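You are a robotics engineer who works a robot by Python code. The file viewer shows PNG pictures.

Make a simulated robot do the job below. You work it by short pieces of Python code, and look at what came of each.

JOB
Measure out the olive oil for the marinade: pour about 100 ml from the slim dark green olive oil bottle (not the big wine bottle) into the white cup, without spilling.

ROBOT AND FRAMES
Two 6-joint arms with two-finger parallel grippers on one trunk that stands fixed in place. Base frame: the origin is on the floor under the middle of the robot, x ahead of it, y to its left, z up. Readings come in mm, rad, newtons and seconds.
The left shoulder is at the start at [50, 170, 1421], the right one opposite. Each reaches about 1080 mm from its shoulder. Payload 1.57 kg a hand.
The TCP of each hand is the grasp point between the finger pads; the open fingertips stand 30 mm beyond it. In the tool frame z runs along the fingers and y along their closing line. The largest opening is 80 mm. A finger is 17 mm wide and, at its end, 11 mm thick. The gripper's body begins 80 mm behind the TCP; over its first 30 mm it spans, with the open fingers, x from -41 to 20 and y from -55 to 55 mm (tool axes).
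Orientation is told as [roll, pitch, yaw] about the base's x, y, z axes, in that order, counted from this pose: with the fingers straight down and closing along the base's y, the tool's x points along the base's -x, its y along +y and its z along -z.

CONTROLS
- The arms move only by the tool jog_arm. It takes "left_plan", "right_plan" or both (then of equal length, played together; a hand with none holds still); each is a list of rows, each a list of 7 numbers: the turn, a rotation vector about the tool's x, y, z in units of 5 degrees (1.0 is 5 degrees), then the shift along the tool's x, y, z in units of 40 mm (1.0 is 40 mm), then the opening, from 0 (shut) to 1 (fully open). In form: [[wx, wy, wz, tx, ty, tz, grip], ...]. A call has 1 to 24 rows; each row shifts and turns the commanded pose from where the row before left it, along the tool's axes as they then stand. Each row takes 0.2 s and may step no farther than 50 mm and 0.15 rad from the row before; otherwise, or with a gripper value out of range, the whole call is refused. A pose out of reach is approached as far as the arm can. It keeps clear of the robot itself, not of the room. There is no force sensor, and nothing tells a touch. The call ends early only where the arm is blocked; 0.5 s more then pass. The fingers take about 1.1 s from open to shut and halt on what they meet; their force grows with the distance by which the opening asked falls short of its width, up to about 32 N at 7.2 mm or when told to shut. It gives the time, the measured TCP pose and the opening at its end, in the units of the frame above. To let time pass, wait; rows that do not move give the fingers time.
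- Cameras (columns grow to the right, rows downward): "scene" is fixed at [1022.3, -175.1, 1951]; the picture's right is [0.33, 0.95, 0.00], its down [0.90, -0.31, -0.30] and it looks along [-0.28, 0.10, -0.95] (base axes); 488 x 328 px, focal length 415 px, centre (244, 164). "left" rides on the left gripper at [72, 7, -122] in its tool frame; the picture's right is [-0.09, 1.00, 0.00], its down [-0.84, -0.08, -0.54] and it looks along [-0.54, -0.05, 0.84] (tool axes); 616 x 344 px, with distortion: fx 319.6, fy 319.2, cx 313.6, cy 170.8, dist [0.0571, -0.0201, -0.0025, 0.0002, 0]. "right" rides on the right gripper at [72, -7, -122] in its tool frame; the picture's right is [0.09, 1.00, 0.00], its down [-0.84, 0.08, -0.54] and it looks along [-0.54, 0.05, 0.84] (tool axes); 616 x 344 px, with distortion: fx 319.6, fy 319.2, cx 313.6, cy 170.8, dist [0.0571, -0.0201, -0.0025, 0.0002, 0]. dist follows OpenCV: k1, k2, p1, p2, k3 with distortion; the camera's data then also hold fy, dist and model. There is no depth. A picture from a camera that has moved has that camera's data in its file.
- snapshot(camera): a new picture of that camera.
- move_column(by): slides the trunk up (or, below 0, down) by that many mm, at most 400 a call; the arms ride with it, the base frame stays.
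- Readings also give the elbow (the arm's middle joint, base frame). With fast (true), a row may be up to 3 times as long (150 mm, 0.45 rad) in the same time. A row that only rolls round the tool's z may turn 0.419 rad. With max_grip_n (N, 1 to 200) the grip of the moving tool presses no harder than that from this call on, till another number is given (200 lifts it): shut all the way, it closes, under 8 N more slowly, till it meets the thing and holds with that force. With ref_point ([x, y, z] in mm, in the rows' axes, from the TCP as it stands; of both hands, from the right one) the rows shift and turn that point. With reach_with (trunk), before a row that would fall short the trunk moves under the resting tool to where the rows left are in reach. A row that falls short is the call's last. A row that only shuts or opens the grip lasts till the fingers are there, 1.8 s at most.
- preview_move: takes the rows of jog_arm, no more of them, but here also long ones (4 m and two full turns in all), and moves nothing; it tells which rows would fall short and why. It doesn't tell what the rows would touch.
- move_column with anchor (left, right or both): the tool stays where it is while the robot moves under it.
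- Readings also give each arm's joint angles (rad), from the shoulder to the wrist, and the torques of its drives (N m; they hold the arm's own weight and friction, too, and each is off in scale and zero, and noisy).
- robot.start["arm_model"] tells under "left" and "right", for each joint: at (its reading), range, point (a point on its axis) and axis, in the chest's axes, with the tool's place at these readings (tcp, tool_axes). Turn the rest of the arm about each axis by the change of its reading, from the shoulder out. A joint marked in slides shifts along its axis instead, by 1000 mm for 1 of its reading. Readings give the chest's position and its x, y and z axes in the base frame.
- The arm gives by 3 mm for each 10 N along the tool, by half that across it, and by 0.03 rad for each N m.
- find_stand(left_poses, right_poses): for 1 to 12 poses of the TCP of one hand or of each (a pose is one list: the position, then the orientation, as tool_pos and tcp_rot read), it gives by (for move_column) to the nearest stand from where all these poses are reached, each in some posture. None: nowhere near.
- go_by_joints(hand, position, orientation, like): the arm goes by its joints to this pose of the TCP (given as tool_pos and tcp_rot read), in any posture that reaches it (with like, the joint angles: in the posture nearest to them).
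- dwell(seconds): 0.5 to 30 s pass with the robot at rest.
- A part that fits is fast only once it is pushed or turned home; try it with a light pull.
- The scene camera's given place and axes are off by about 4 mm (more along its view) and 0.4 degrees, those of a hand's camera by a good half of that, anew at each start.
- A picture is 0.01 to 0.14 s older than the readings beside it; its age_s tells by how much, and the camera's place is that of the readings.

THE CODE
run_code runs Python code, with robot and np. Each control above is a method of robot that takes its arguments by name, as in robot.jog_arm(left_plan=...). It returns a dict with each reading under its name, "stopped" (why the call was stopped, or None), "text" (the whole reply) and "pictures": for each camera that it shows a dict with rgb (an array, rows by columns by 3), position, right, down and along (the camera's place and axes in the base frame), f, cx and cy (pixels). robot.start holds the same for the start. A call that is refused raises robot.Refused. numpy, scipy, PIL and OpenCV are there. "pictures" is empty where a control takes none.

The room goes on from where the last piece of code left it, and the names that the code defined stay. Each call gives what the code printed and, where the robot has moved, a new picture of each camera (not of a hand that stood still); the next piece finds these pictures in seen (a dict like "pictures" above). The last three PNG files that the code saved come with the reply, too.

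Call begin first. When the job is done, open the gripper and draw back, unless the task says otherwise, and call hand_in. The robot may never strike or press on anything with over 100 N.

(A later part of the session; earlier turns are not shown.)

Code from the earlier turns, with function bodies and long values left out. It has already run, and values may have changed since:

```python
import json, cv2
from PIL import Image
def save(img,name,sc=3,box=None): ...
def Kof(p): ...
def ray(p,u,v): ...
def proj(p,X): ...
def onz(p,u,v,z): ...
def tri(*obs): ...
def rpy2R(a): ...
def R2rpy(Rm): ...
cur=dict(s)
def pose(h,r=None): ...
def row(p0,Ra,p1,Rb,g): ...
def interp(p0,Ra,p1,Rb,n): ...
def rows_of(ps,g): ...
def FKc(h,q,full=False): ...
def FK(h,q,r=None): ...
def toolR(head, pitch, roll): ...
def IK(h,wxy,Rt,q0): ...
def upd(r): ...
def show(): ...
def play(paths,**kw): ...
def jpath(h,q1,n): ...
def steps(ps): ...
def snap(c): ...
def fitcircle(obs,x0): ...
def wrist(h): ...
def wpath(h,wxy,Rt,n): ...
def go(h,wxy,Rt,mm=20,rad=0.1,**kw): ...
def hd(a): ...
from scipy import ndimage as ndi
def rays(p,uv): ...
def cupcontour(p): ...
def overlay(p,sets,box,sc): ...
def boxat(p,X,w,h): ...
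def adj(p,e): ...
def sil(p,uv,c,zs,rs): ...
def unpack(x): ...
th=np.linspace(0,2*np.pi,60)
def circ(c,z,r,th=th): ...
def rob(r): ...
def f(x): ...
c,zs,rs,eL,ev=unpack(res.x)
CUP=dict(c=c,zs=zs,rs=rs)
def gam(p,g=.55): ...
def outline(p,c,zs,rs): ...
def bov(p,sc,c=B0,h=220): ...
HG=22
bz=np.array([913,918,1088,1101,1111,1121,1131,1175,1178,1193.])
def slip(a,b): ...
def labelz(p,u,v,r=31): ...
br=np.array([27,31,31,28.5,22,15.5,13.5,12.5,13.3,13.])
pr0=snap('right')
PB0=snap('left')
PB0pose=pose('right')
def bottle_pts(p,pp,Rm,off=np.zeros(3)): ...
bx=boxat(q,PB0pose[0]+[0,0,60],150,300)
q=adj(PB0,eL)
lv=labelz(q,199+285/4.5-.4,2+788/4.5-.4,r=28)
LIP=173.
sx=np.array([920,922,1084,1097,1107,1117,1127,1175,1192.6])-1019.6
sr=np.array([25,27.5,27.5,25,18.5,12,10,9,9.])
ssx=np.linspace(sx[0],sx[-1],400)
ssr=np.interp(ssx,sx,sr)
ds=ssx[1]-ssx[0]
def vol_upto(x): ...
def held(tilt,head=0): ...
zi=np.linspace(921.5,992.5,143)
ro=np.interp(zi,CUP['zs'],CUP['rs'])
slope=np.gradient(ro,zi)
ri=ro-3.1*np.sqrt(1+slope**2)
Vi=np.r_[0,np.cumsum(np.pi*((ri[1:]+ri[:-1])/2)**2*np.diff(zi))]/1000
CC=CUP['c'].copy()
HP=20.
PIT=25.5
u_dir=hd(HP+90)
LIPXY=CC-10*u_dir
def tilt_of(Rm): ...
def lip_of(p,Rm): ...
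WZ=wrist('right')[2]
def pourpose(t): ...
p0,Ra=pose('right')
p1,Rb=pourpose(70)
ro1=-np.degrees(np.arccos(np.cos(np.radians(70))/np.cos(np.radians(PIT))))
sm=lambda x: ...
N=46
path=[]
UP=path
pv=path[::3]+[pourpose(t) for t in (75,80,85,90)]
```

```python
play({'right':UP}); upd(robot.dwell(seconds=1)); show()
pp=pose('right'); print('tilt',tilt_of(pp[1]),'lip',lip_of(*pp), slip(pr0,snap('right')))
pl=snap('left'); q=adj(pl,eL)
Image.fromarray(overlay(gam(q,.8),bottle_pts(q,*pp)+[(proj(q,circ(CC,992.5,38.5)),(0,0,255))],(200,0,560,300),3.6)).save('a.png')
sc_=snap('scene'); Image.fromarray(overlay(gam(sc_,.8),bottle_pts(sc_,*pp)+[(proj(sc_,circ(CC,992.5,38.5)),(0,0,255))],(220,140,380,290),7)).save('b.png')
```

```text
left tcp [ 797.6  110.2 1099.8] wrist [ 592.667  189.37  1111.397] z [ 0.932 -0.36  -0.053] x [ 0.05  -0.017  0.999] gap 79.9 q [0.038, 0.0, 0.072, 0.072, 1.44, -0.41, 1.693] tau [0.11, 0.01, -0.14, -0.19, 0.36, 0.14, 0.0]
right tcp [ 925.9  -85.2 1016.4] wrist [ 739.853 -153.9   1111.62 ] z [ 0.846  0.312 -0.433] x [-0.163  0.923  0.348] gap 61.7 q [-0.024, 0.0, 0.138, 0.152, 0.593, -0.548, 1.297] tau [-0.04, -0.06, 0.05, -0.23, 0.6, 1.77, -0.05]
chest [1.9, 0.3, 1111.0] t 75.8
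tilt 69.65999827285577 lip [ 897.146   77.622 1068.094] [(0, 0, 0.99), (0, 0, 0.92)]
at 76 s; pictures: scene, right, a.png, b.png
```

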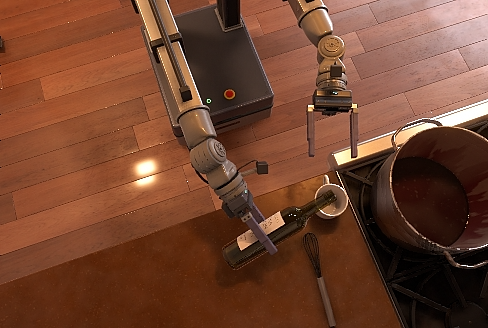

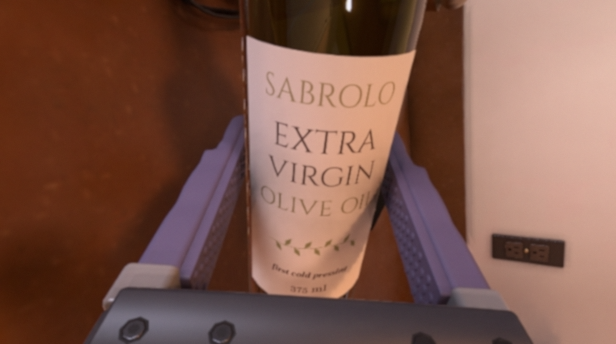

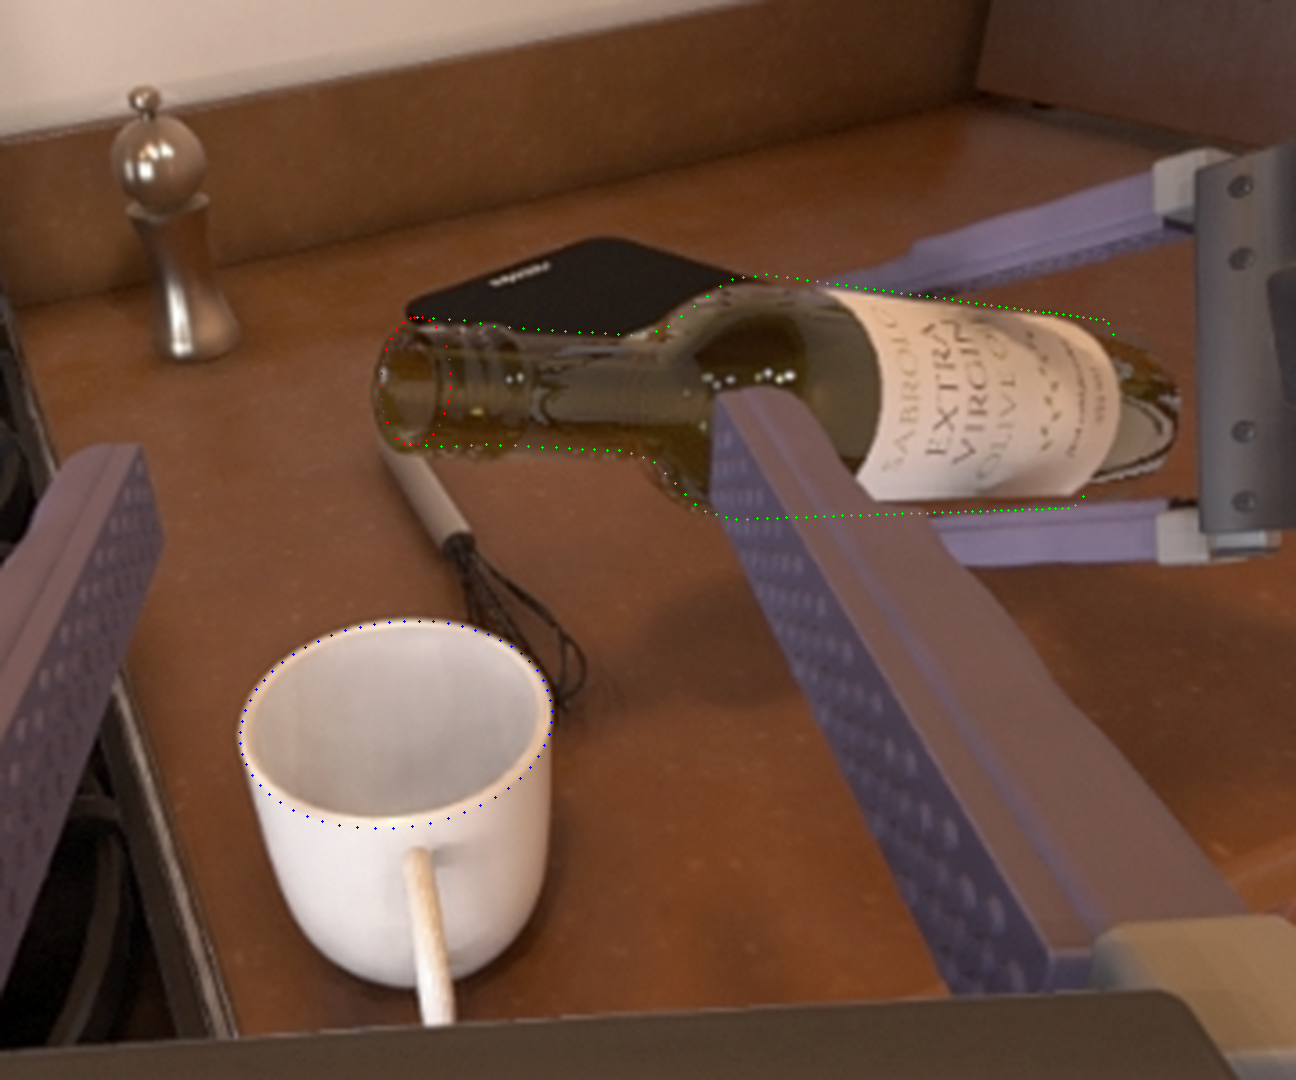

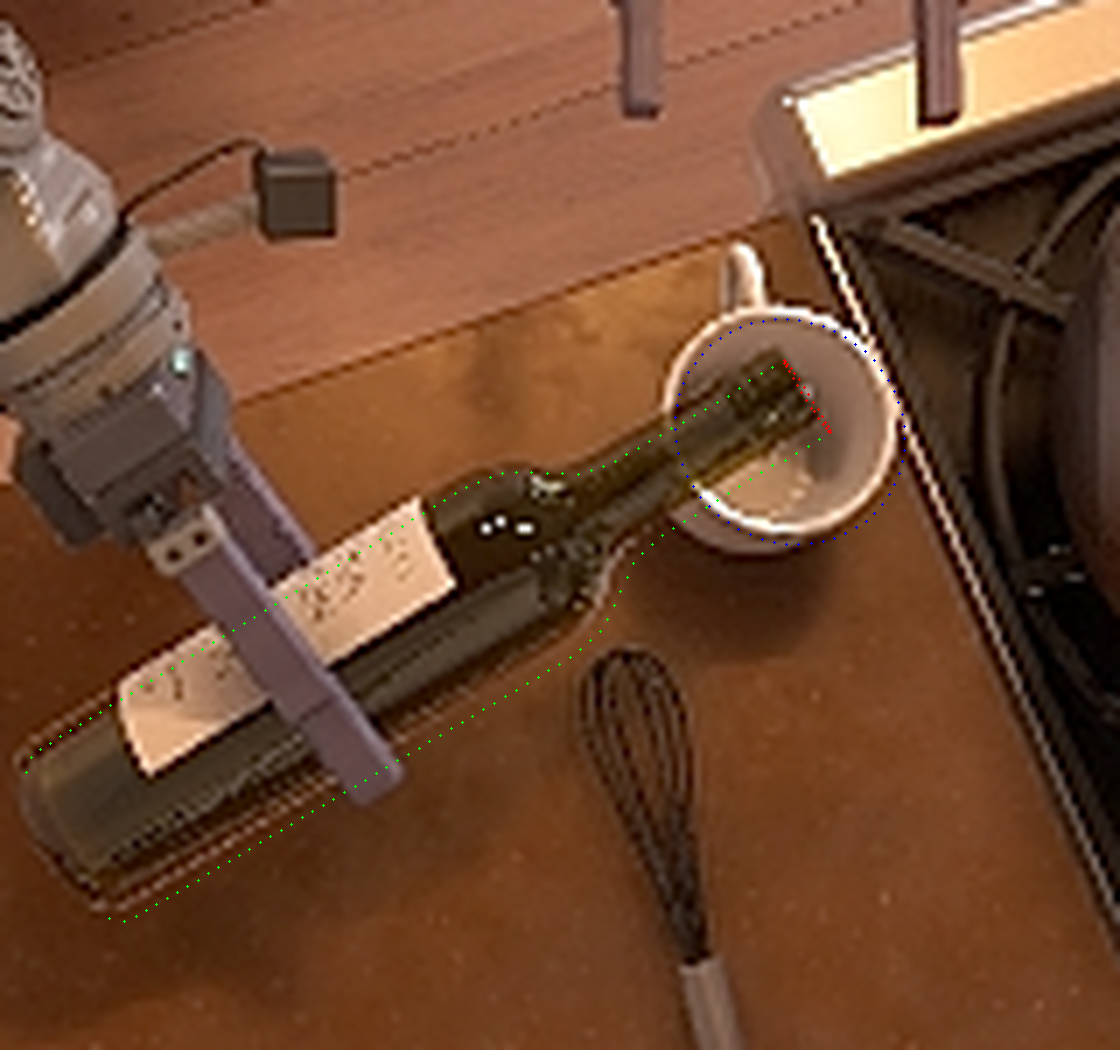

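```python
tcur=70.
def tilt_to(t,n=1,hold=0):
    global tcur
    ps=[pourpose(tcur+(t-tcur)*k/n) for k in range(n+1)]
    r=upd(robot.jog_arm(right_plan=rows_of(ps,0)+[[0,0,0,0,0,0,0]]*hold)); tcur=t
    return r
QL=adj(snap('left'),eL)
def chroma(im):
    im=im.astype(np.float32); return (im[...,1]-im[...,2])/(im[...,1]+10)
MASK=np.zeros(QL['rgb'].shape[:2],np.uint8); cv2.fillPoly(MASK,[np.round(proj(QL,circ(CC,992,32))).astype(np.int32)],1)
MASK[:int(proj(QL,[*CC,992])[0,1])-8]=0; MASK=MASK>0
az0=np.arctan2(*(CC-QL['position'][:2])[::-1])
def wallmap(q,azs):
    return np.array([proj(q,np.c_[CC[0]+ri*np.cos(az0+a),CC[1]+ri*np.sin(az0+a),zi]) for a in azs])
AZ=np.radians(np.linspace(-36,36,25)); WM=wallmap(QL,AZ)
VIS=np.array([[np.linalg.norm(onz(QL,u,v,993)[:2]-CC)<33.5 for u,v in col] for col in WM])
def level(im,thr=0.3):
    ch=chroma(im); v=ndi.map_coordinates(ch,[WM[...,1],WM[...,0]],order=1); out=[]
    for col,vis in zip(v,VIS):
        idx=np.where(vis)[0]
        if len(idx)==0: continue
        k=idx[0]
        if col[k]<thr: out.append(zi[0]); continue
        while k<idx[-1] and col[k]>thr: k+=1
        out.append(zi[k])
    z=np.median(out); return z,np.interp(z,zi,Vi)
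ch0=chroma(QL['rgb']); print('ref chroma',np.percentile(ch0[MASK],[5,50,95,100]),MASK.sum())
LOG=[]
def look():
    p=snap('left'); n=int(((chroma(p['rgb'])-ch0>0.12)&MASK).sum()); z,v=level(p['rgb'])
    LOG.append(dict(t=cur['clock'],cmd=tcur,tilt=tilt_of(pose('right')[1]),n=n,z=z,v=v,p=p))
    print('t %.1f cmd %.1f tilt %.2f n %d z %.1f v %.0f'%(cur['clock'],tcur,LOG[-1]['tilt'],n,z,v)); return n,v
def montage(L,name,box=(250,120,390,260),sc=2.6,cols=4):
    ims=[]
    for e in L:
        im=overlay(e['p'],[],box,sc); cv2.putText(im,'%.1fs %.1f v%.0f'%(e['t'],e['tilt'],e['v']),(5,18),0,.55,(255,255,255),1); ims.append(im)
    while len(ims)%cols: ims.append(ims[0]*0)
    Image.fromarray(np.vstack([np.hstack(ims[i:i+cols]) for i in range(0,len(ims),cols)])).save(name)
try:
    tilt_to(75,7); n,v=look()
    if n<12: tilt_to(78.5,7,3); n,v=look()
    while n<12 and tcur<86.4:
        tilt_to(tcur+0.5,1,1); n,v=look()
    ton=tcur; t0=cur['clock']
    if n>=12:
        tilt_to(tcur+0.6,1); n,v=look()
        while cur['clock']-t0<2.6 and v<45:
            tilt_to(tcur,1); n,v=look()
finally:
    tilt_to(min(tcur,ton if 'ton' in dir() else tcur)-6,2); look(); upd(robot.dwell(seconds=2)); look()
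print(pose('right')[0],lip_of(*pose('right')))
montage(LOG[-12:],'a.png')
```

```text
ref chroma [0.04  0.063 0.12  0.135] 2141
t 78.2 cmd 75.0 tilt 74.82 n 0 z 921.5 v 0
t 80.3 cmd 78.5 tilt 78.14 n 0 z 921.5 v 0
t 80.9 cmd 79.0 tilt 78.83 n 0 z 921.5 v 0
t 81.4 cmd 79.5 tilt 79.34 n 0 z 921.5 v 0
t 81.9 cmd 80.0 tilt 79.63 n 0 z 921.5 v 0
t 82.4 cmd 80.5 tilt 80.20 n 0 z 921.5 v 0
t 82.9 cmd 81.0 tilt 80.89 n 0 z 921.5 v 0
t 83.4 cmd 81.5 tilt 81.41 n 0 z 921.5 v 0
t 83.9 cmd 82.0 tilt 82.04 n 0 z 921.5 v 0
t 84.4 cmd 82.5 tilt 82.61 n 0 z 921.5 v 0
t 85.2 cmd 83.0 tilt 82.61 n 0 z 921.5 v 0
t 85.7 cmd 83.5 tilt 83.24 n 0 z 921.5 v 0
t 86.2 cmd 84.0 tilt 83.87 n 0 z 921.5 v 0
t 86.9 cmd 84.5 tilt 84.16 n 0 z 921.5 v 0
t 87.4 cmd 85.0 tilt 84.84 n 0 z 921.5 v 0
t 87.9 cmd 85.5 tilt 85.36 n 0 z 921.5 v 0
t 88.4 cmd 86.0 tilt 85.70 n 0 z 921.5 v 0
t 89.0 cmd 86.5 tilt 86.33 n 0 z 921.5 v 0
t 89.8 cmd 80.5 tilt 80.43 n 0 z 921.5 v 0
t 91.8 cmd 80.5 tilt 80.43 n 0 z 921.5 v 0
[ 943.5  -87.5 1016.5] [ 897.301   78.272 1036.382]
at 92 s; pictures: scene, right, a.png
```

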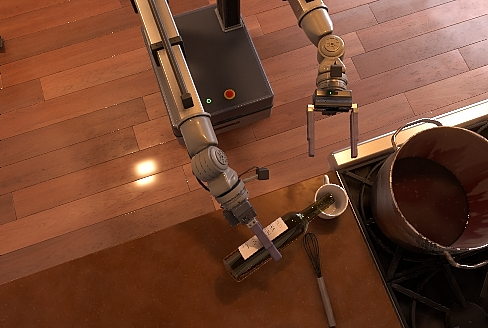

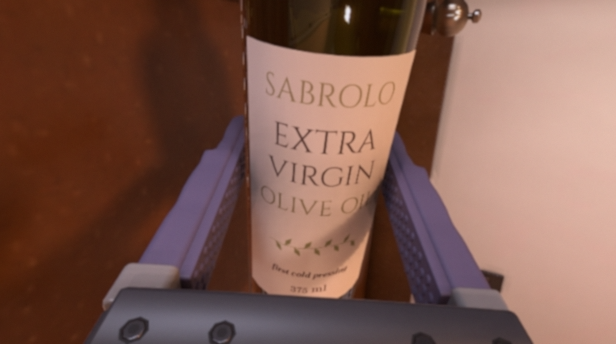

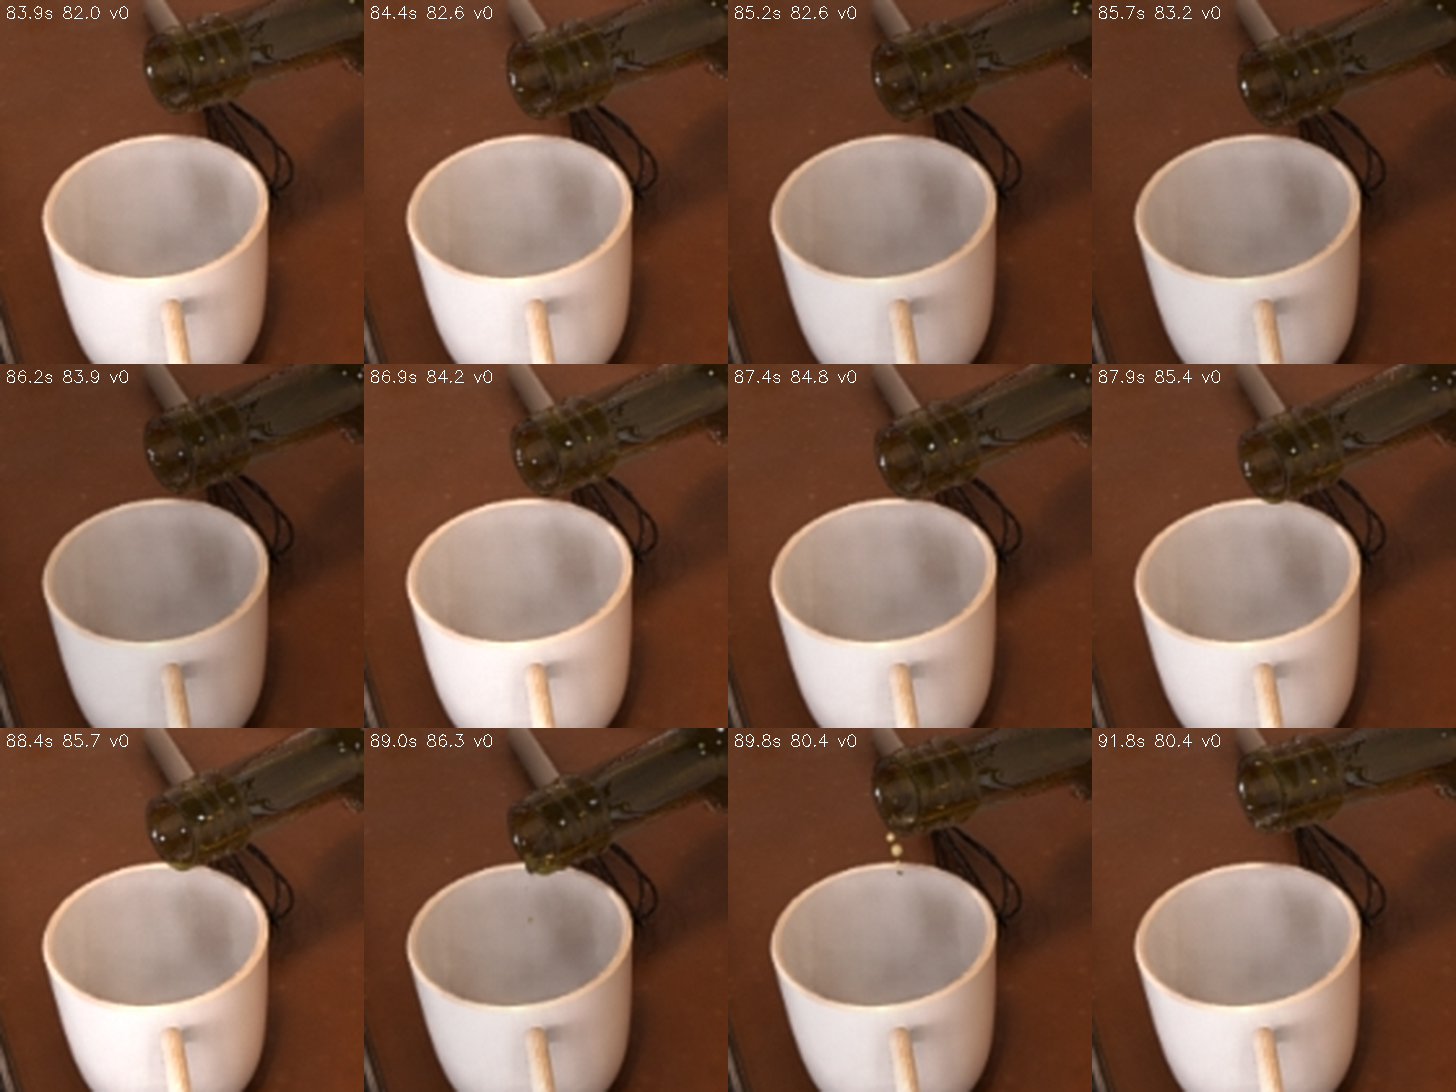

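```python
ims=[overlay(gam(e['p'],.75),[(proj(QL,[[897.3,78.3,z] for z in range(925,1015,8)]),(255,0,0))],(280,130,360,240),6) for e in LOG[-3:]]
Image.fromarray(np.hstack(ims)).save('a.png')
save(gam(seen['scene'],.75)['rgb'],'b.png',12,(285,165,365,240))
```

```text
at 92 s; pictures: a.png, b.png
```

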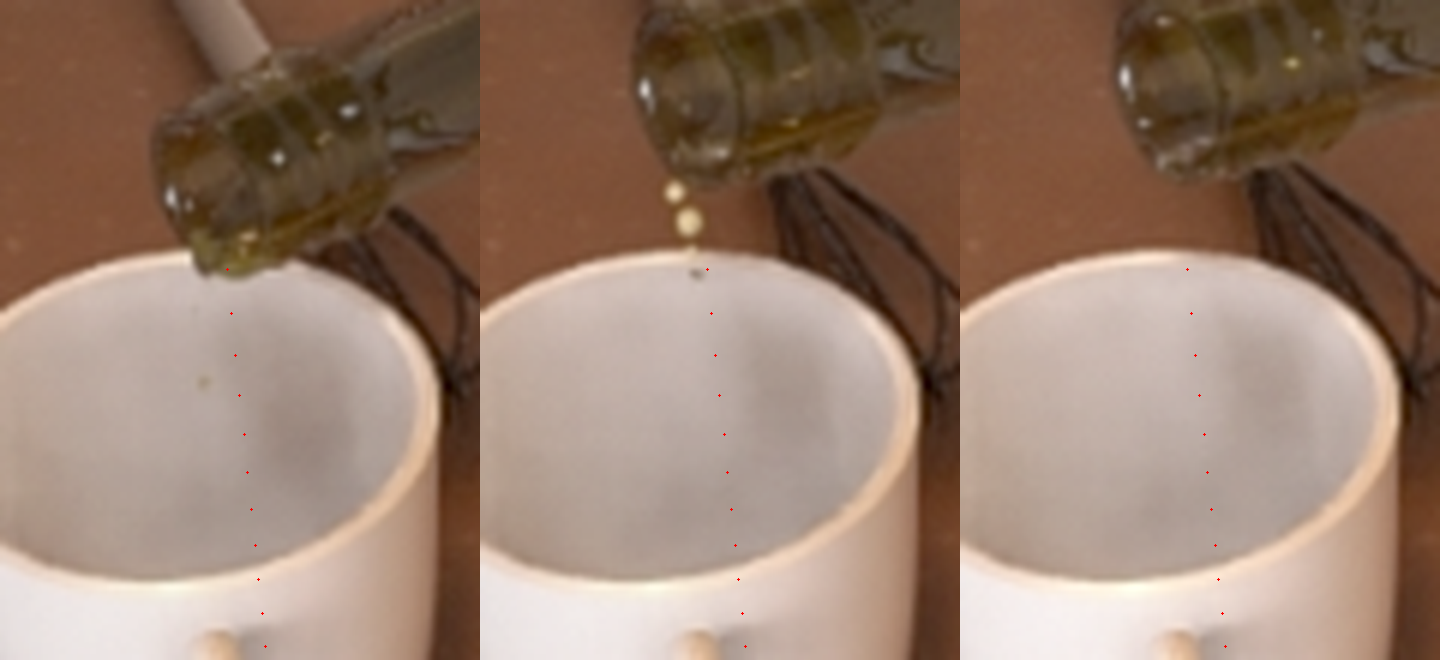

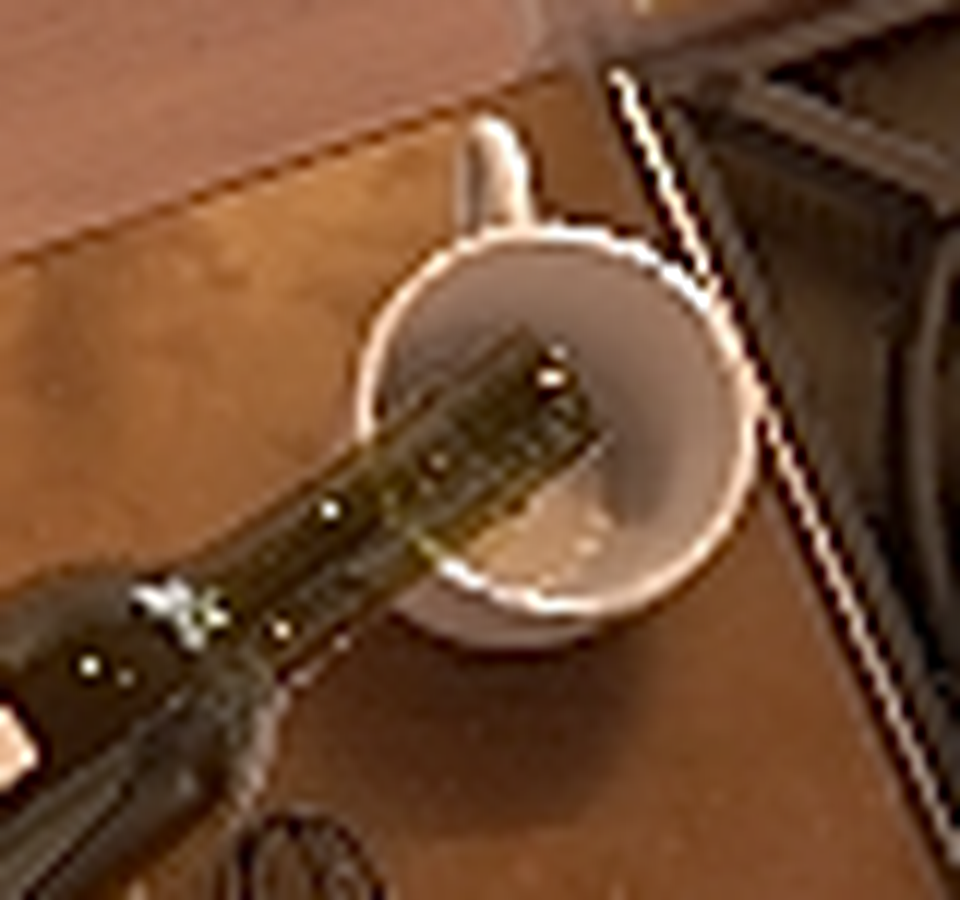

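```python
a=pourpose(tcur); PIT=23.2; b=pourpose(tcur)
upd(robot.jog_arm(right_plan=rows_of(interp(*a,*b,3),0))); print(lip_of(*pose('right')))
k0=len(LOG)
try:
    tilt_to(85,6,2); look()
    tilt_to(87,3); n,v=look()
    tilt_to(87.8,2); n,v=look(); t0=cur['clock']
    while cur['clock']-t0<3.0 and v<45:
        tilt_to(tcur,1,1); n,v=look()
finally:
    tilt_to(82,2); look(); upd(robot.dwell(seconds=2)); look()
montage(LOG[k0:][-12:],'a.png')
save(gam(snap('scene'),.75)['rgb'],'b.png',10,(285,165,365,240))
```

```text
[ 895.947   77.725 1044.354]
t 94.5 cmd 85.0 tilt 84.79 n 0 z 921.5 v 0
t 95.5 cmd 87.0 tilt 86.85 n 0 z 921.5 v 0
t 96.1 cmd 87.8 tilt 87.54 n 70 z 921.5 v 0
t 96.6 cmd 87.8 tilt 87.54 n 127 z 921.5 v 0
t 97.1 cmd 87.8 tilt 87.54 n 102 z 921.5 v 0
t 97.6 cmd 87.8 tilt 87.54 n 77 z 921.5 v 0
t 98.1 cmd 87.8 tilt 87.48 n 104 z 921.5 v 0
t 98.6 cmd 87.8 tilt 87.54 n 99 z 921.5 v 0
t 99.1 cmd 87.8 tilt 87.54 n 114 z 921.5 v 0
t 99.9 cmd 82.0 tilt 82.04 n 50 z 931.5 v 24
t 101.9 cmd 82.0 tilt 82.04 n 43 z 921.5 v 0
at 102 s; pictures: scene, right, a.png, b.png
```

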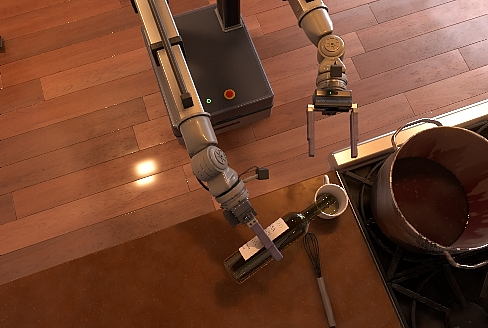

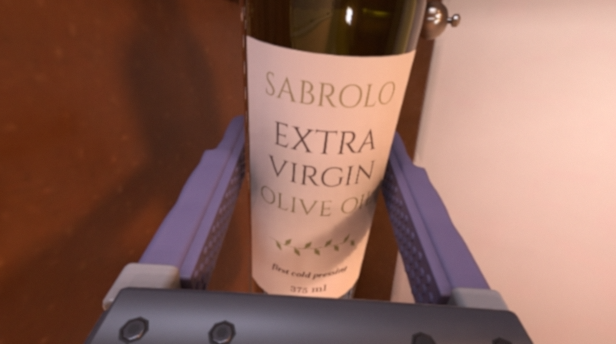

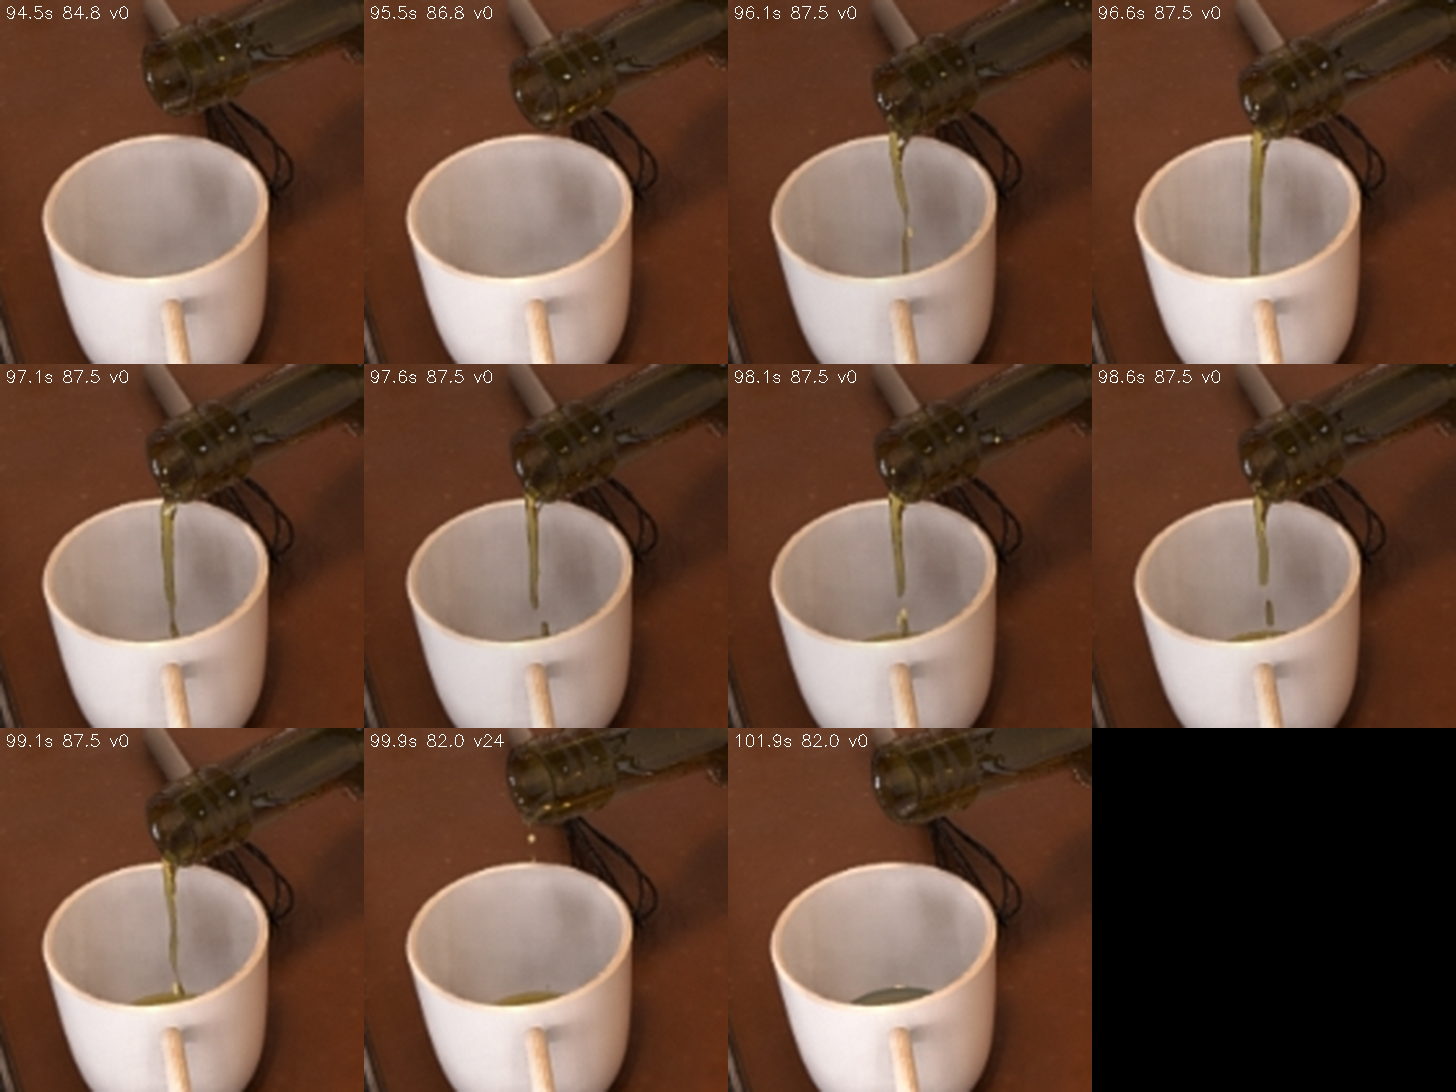

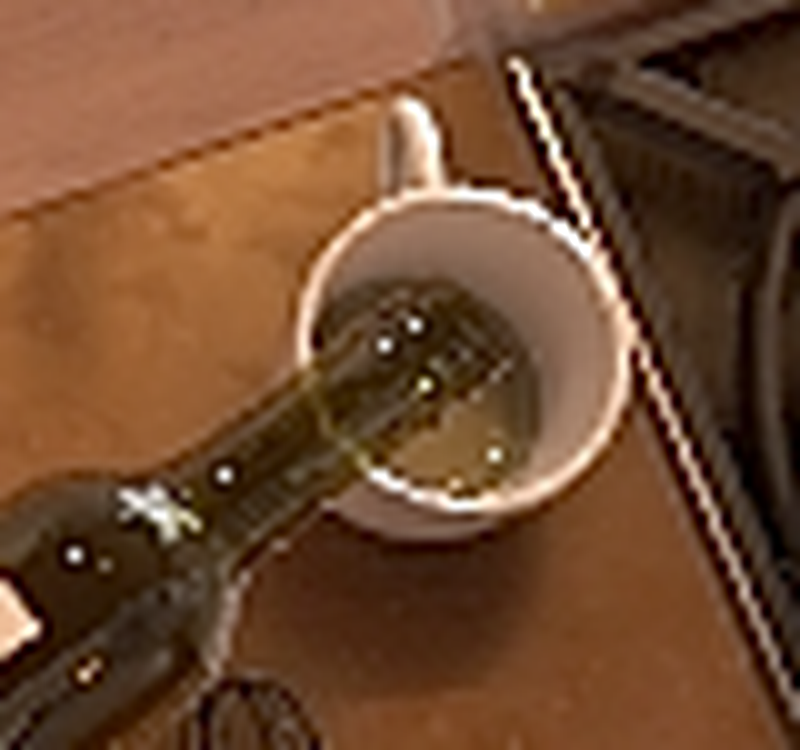

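```python
def level(im,dbg=False):
    b=im[...,2].astype(np.float32); v=ndi.map_coordinates(b,[WM[...,1],WM[...,0]],order=1); out=[]
    for col,vis in zip(v,VIS):
        top=np.median(col[(zi>968)&(zi<984)])
        if top<95: continue                      # stream or neck in front
        k=int(np.searchsorted(zi,968)); lo=np.where(vis)[0][0]; z=np.nan
        while k>lo:
            ref=col[min(k+8,len(col)-1):k+16].mean()
            if col[k]<0.76*ref and col[max(lo,k-5):k+1].max()<0.8*ref: z=zi[k]+0.25; break
            k-=1
        out.append(z)
    out=np.array(out)
    if dbg: print(out)
    if np.isfinite(out).sum()<max(3,len(out)*.4): return zi[0],0.
    z=np.nanmedian(out); return z,np.interp(z,zi,Vi)
for e in LOG[k0:]: print(e['t'],level(e['p']['rgb']))
z,v=level(LOG[-1]['p']['rgb'],True)
arc=az0+np.radians(np.linspace(-70,70,25))
def lvov(q,z,box=(260,160,365,240),sc=10):
    return overlay(q,[(proj(q,circ(CC,z,np.interp(z,zi,ri),arc)),(255,0,0)),(proj(q,circ(CC,953.8,34,arc)),(0,0,255)),(proj(q,circ(CC,992.5,38.5)),(0,255,0))],box,sc)
Image.fromarray(lvov(adj(LOG[-1]['p'],eL),z)).save('a.png')
```

```text
94.5 (np.float64(921.5), 0.0)
95.5 (np.float64(921.5), 0.0)
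96.1 (np.float64(921.5), 0.0)
96.6 (np.float64(921.5), 0.0)
97.1 (np.float64(921.5), 0.0)
97.6 (np.float64(921.5), 0.0)
98.1 (np.float64(921.5), 0.0)
98.6 (np.float64(921.5), 0.0)
99.1 (np.float64(932.25), np.float64(26.4900996224747))
99.9 (np.float64(932.25), np.float64(26.4900996224747))
101.9 (np.float64(934.25), np.float64(32.613134218501735))
[   nan    nan    nan 934.25 934.25 933.75 933.75 933.75 934.25 933.75 933.75 933.75 934.25 934.25 934.25 934.25 934.25 934.25 934.25 934.25 934.25
 934.25    nan    nan    nan]
at 102 s; pictures: a.png
```

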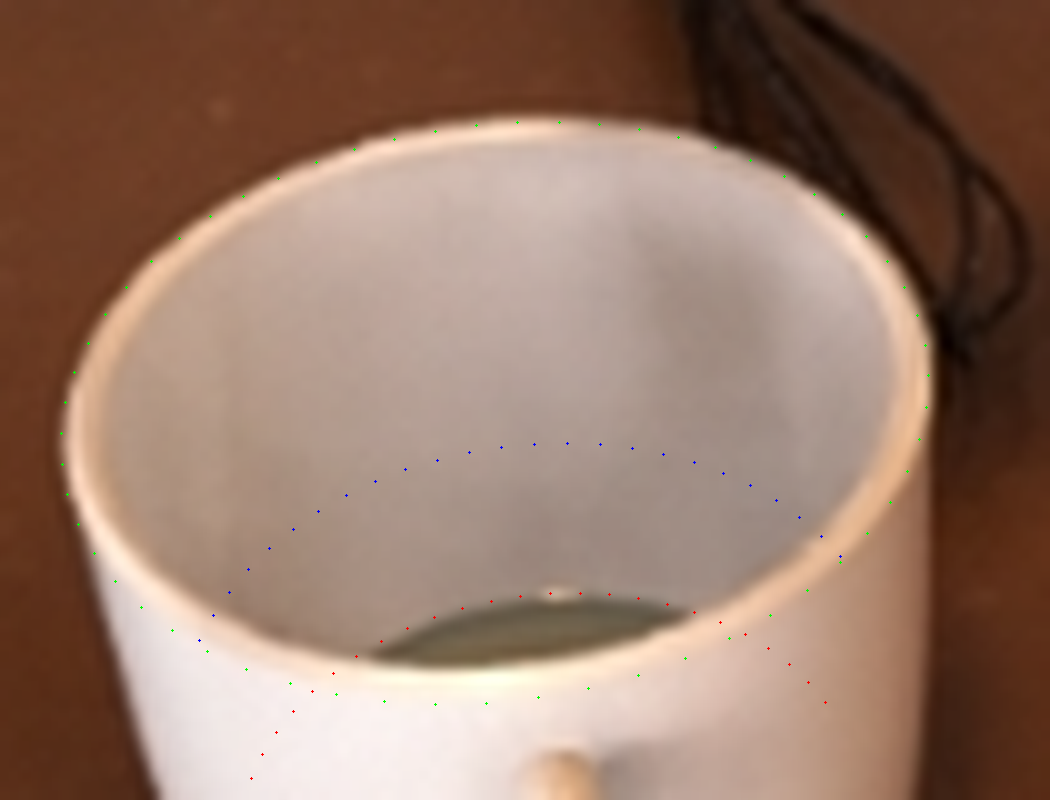

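```python
def pour(vstop,vnow,tmax,extra=0.):
    try:
        tilt_to(85.2+vnow/33,5,2); look()
        tilt_to(87.6+extra+vnow/33,4); n,v=look(); t0=cur['clock']; vm=vnow
        while cur['clock']-t0<tmax and v<vstop:
            vm=max(vm,min(v,vm+8)); tilt_to(min(87.6+extra+vm/33,90.6),1,1 if vstop-v>12 else 0); n,v=look()
    finally:
        tilt_to(tcur-5.5,2); look(); upd(robot.dwell(seconds=3)); look()
k0=len(LOG)
pour(75,30,9)
L_=LOG[k0:]; idx=np.unique(np.linspace(0,len(L_)-1,12).round().astype(int)); montage([L_[i] for i in idx],'a.png')
z,v=level(LOG[-1]['p']['rgb'],True); Image.fromarray(lvov(adj(LOG[-1]['p'],eL),z)).save('b.png')
```

```text
t 103.4 cmd 86.1 tilt 85.93 n 49 z 934.2 v 33
t 104.6 cmd 88.5 tilt 88.40 n 133 z 935.2 v 36
t 105.1 cmd 88.7 tilt 88.28 n 249 z 936.2 v 39
t 105.6 cmd 88.8 tilt 88.57 n 277 z 937.2 v 42
t 106.1 cmd 88.9 tilt 88.57 n 297 z 938.8 v 47
t 106.8 cmd 89.0 tilt 88.57 n 330 z 939.8 v 51
t 107.3 cmd 89.1 tilt 89.31 n 393 z 941.2 v 56
t 107.8 cmd 89.3 tilt 89.31 n 445 z 942.2 v 59
t 108.3 cmd 89.4 tilt 89.31 n 453 z 943.8 v 64
t 108.6 cmd 89.5 tilt 89.31 n 493 z 944.2 v 66
t 108.9 cmd 89.6 tilt 89.31 n 503 z 944.8 v 68
t 109.4 cmd 89.7 tilt 89.31 n 525 z 945.8 v 71
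t 110.1 cmd 89.8 tilt 89.31 n 547 z 946.8 v 75
t 110.4 cmd 89.9 tilt 89.89 n 572 z 947.2 v 76
t 111.3 cmd 84.4 tilt 84.44 n 567 z 948.8 v 82
t 114.3 cmd 84.4 tilt 84.56 n 492 z 947.8 v 78
[947.75 947.75 947.75 947.75 947.75 947.75 947.75 947.75 947.75 948.25 947.75 948.25 948.25 947.75 947.75 947.75 947.75 947.75 947.75 947.75 947.75
 947.75 947.75 947.75 947.75]
at 114 s; pictures: scene, right, a.png, b.png
```

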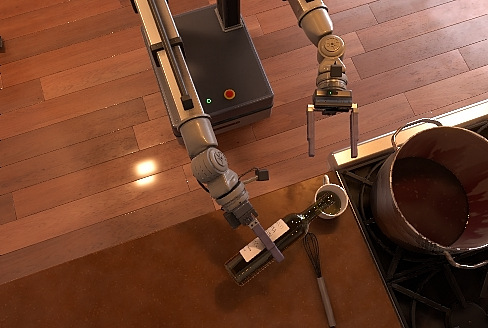

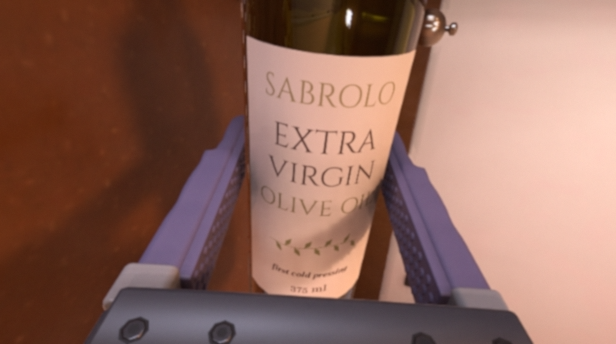

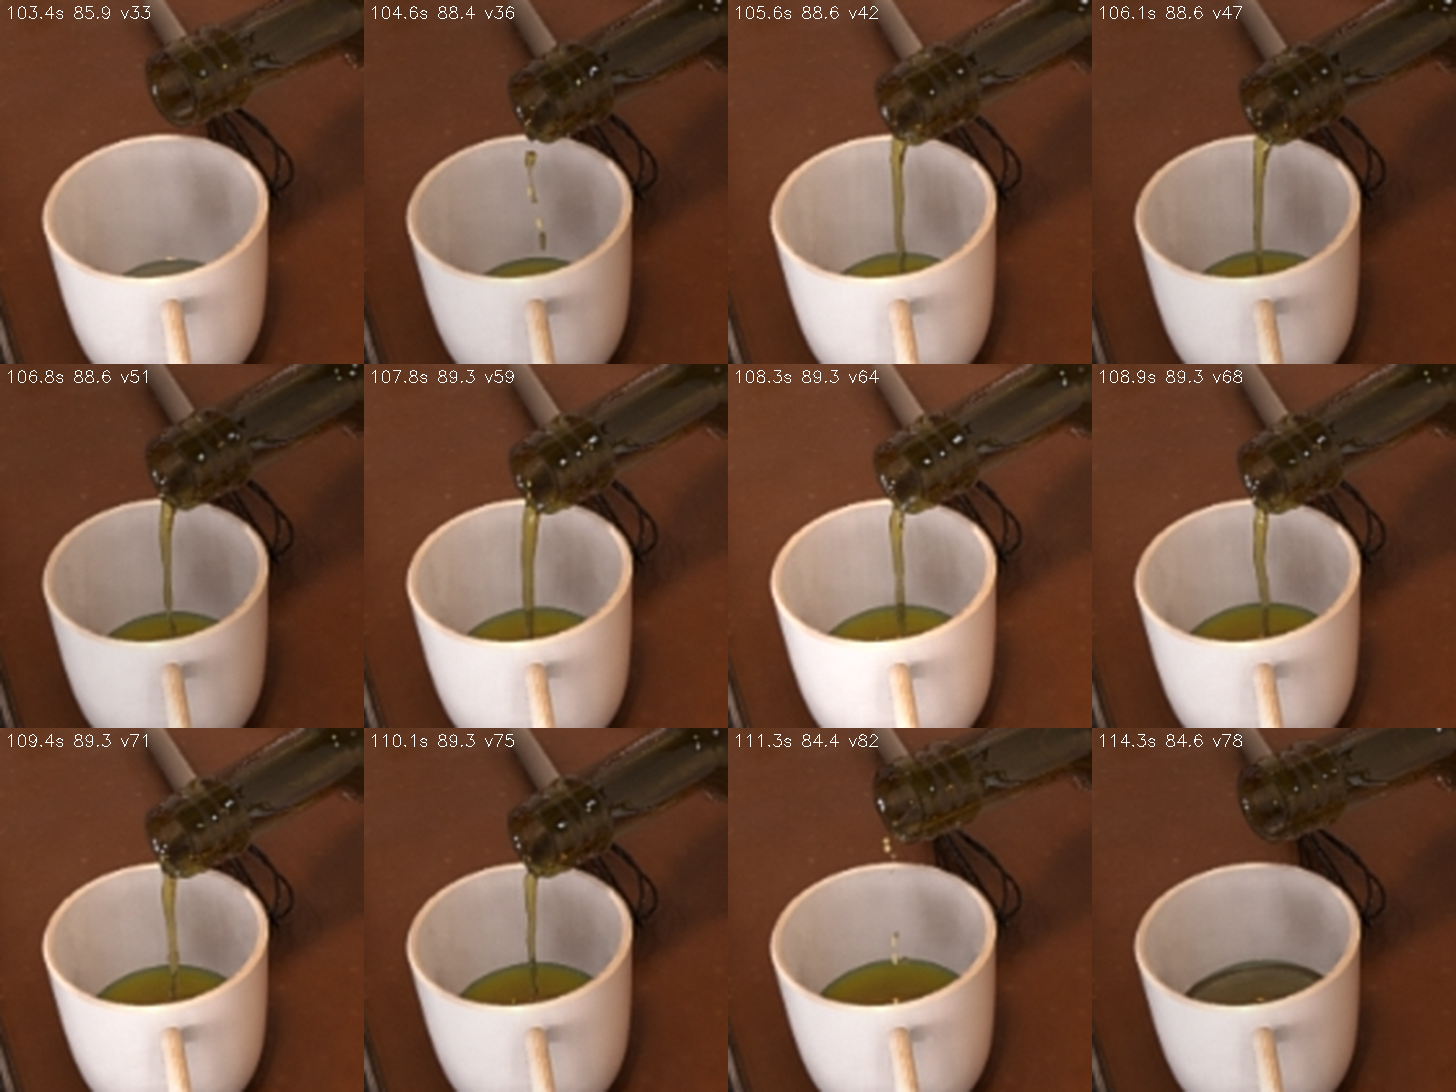

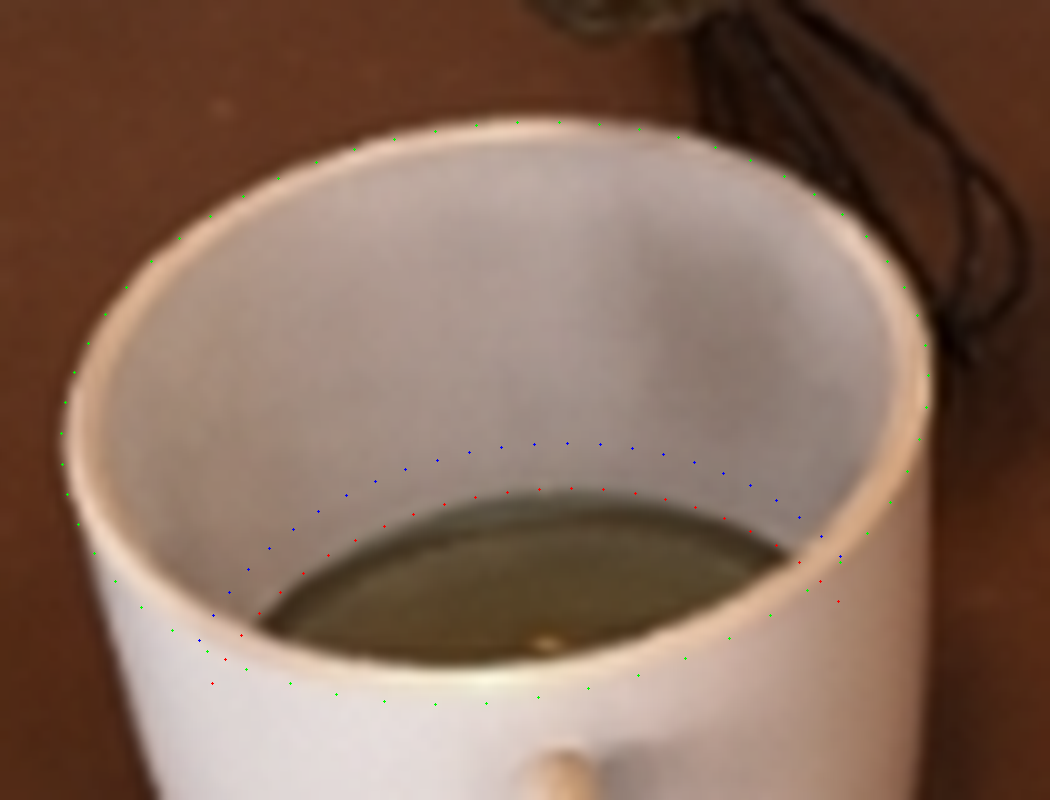

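```python
k0=len(LOG)
def pour(vstop,vnow,tmax,extra=0.):
    try:
        tilt_to(85.2+vnow/33,4,2); look()
        tilt_to(87.6+extra+vnow/33,4); n,v=look(); t0=cur['clock']; vm=vnow
        while cur['clock']-t0<tmax and v<vstop:
            vm=max(vm,min(v,vm+8)); tilt_to(min(87.6+extra+vm/33,90.5),1,1 if vstop-v>12 else 0); n,v=look()
    finally:
        tilt_to(tcur-5.5,2); look(); upd(robot.dwell(seconds=3)); look()
pour(100,78,5.5)
L_=LOG[k0:]; idx=np.unique(np.linspace(0,len(L_)-1,8).round().astype(int)); montage([L_[i] for i in idx],'a.png')
z,v=level(LOG[-1]['p']['rgb'],True); Image.fromarray(lvov(adj(LOG[-1]['p'],eL),z)).save('b.png')
```

```text
t 115.6 cmd 87.6 tilt 87.36 n 492 z 947.8 v 78
t 116.8 cmd 90.0 tilt 89.94 n 489 z 947.8 v 78
t 117.3 cmd 90.0 tilt 89.94 n 666 z 949.2 v 84
t 117.8 cmd 90.1 tilt 89.94 n 694 z 950.2 v 87
t 118.3 cmd 90.2 tilt 89.94 n 738 z 951.2 v 91
t 118.7 cmd 90.3 tilt 90.17 n 750 z 951.8 v 93
t 119.0 cmd 90.4 tilt 90.29 n 781 z 952.2 v 94
t 119.3 cmd 90.5 tilt 90.29 n 794 z 952.8 v 96
t 120.0 cmd 90.5 tilt 90.29 n 841 z 953.8 v 100
t 120.3 cmd 90.5 tilt 90.29 n 853 z 954.2 v 102
t 121.1 cmd 85.0 tilt 84.90 n 840 z 955.2 v 105
t 124.2 cmd 85.0 tilt 84.96 n 746 z 954.2 v 102
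[953.75 953.75 954.25 954.25 954.25 954.25 954.75 954.25 954.25 954.25 954.75 954.25 954.25 954.25 954.25 954.25 954.25 954.25 954.25 954.75 954.25
 954.25 954.75 954.75 954.25]
at 124 s; pictures: scene, a.png, b.png
```

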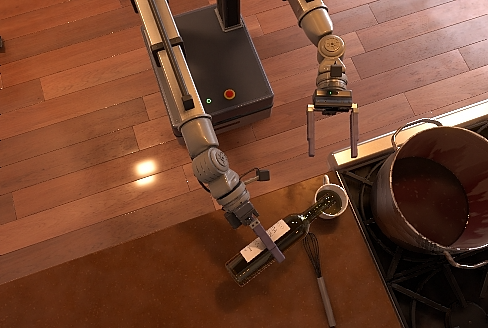

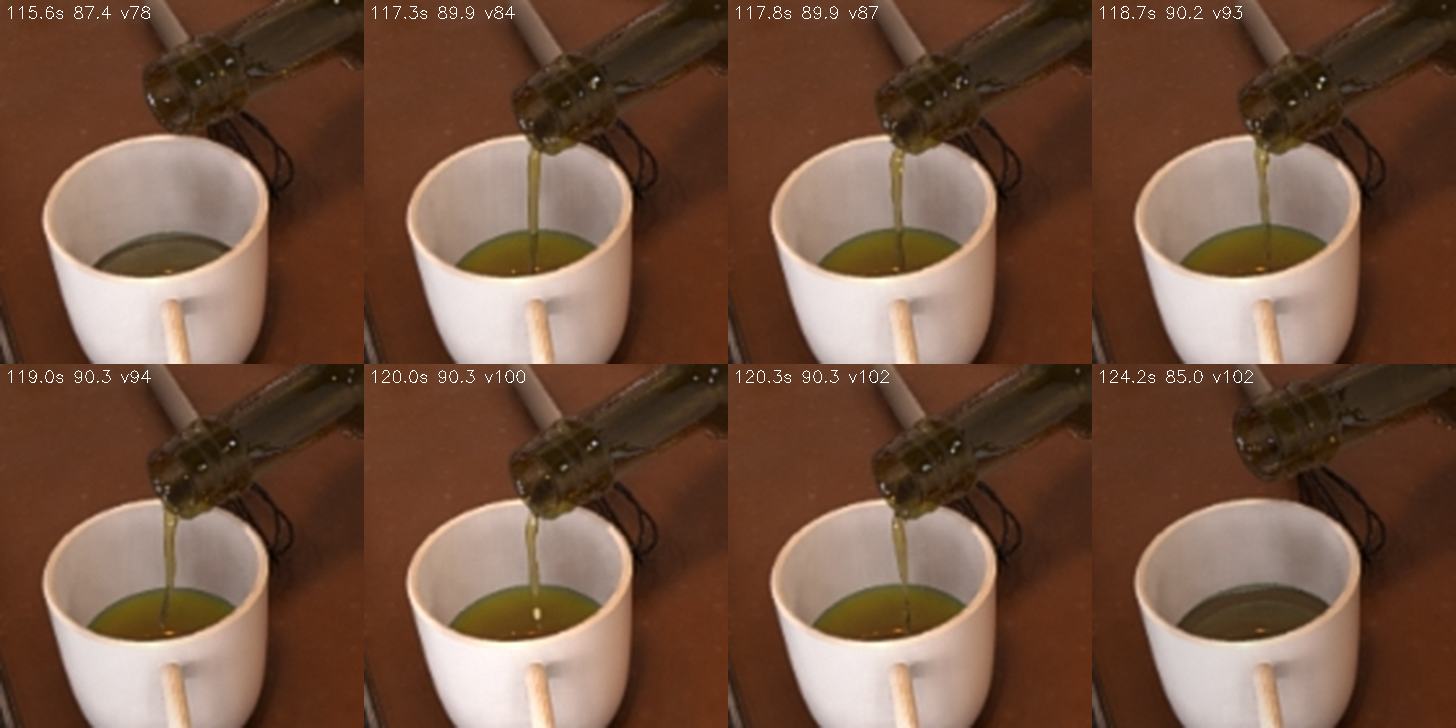

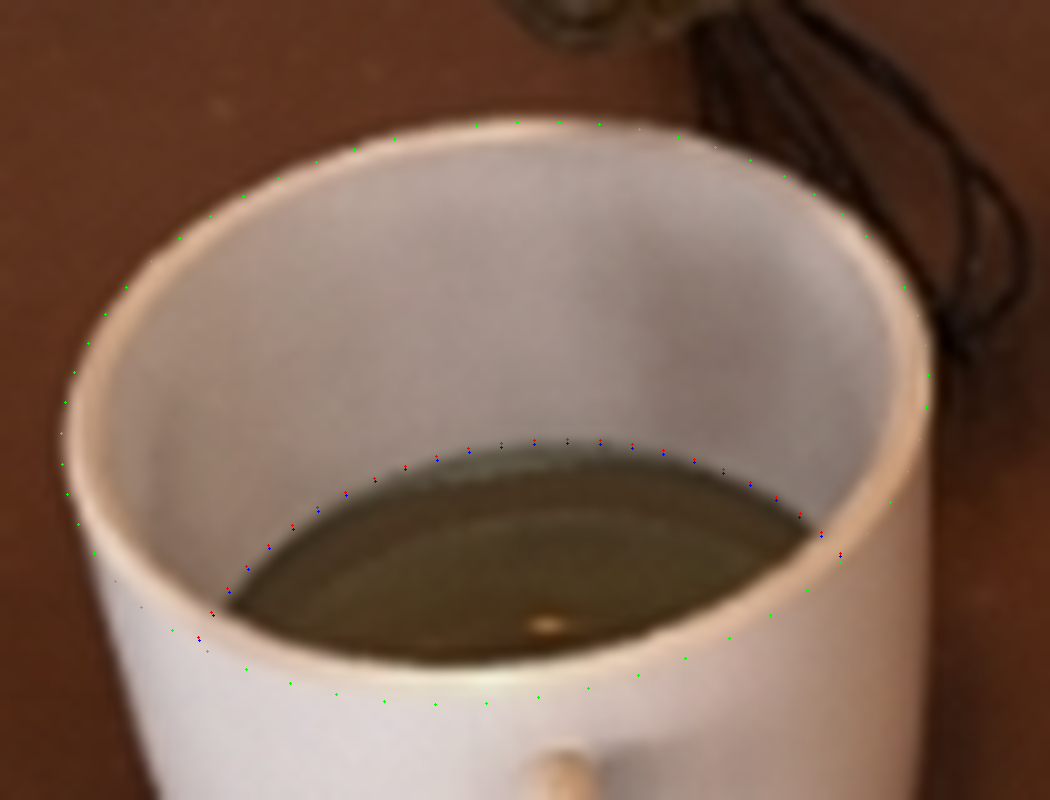

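```python
tilt_to(70,12,3)
back=[pourpose(70)]+interp(*pourpose(70),*UP[-1],3)[1:]+UP[::-1][1:]
play({'right':back}); 
go('left',[600,175],toolR(-44,-22,0)); upd(robot.dwell(seconds=3)); show()
PB1=snap('left'); PB1pose=pose('right'); print(slip(pr0,snap('right')))
bx=(230,140,330,290)
Image.fromarray(np.hstack([overlay(gam(PB0,.5),[],bx,7.5),overlay(gam(PB1,.5),[],bx,7.5)])).save('a.png')
```

```text
left tcp [ 745.6   36.9 1191.4] wrist [ 598.142  177.861 1109.023] z [ 0.67  -0.641  0.374] x [-0.272  0.258  0.927] gap 79.9 q [0.012, 0.0, 0.073, 0.073, 2.094, -0.848, 1.203] tau [0.12, -0.02, -0.36, 0.09, 0.59, -0.32, 0.0]
right tcp [ 938.2  -79.3 1109.3] wrist [ 734.437 -162.247 1109.914] z [ 0.926  0.377 -0.003] x [0.003 0.001 1.   ] gap 61.7 q [-0.009, 0.0, 0.136, 0.148, 1.566, -0.377, 1.574] tau [-0.09, -0.05, -0.15, 0.11, 0.75, 0.01, 0.0]
chest [2.1, -0.6, 1111.4] t 143.4
[(0, 0, 1.0), (0, 0, 0.99)]
at 143 s; pictures: scene, right, left, a.png
```

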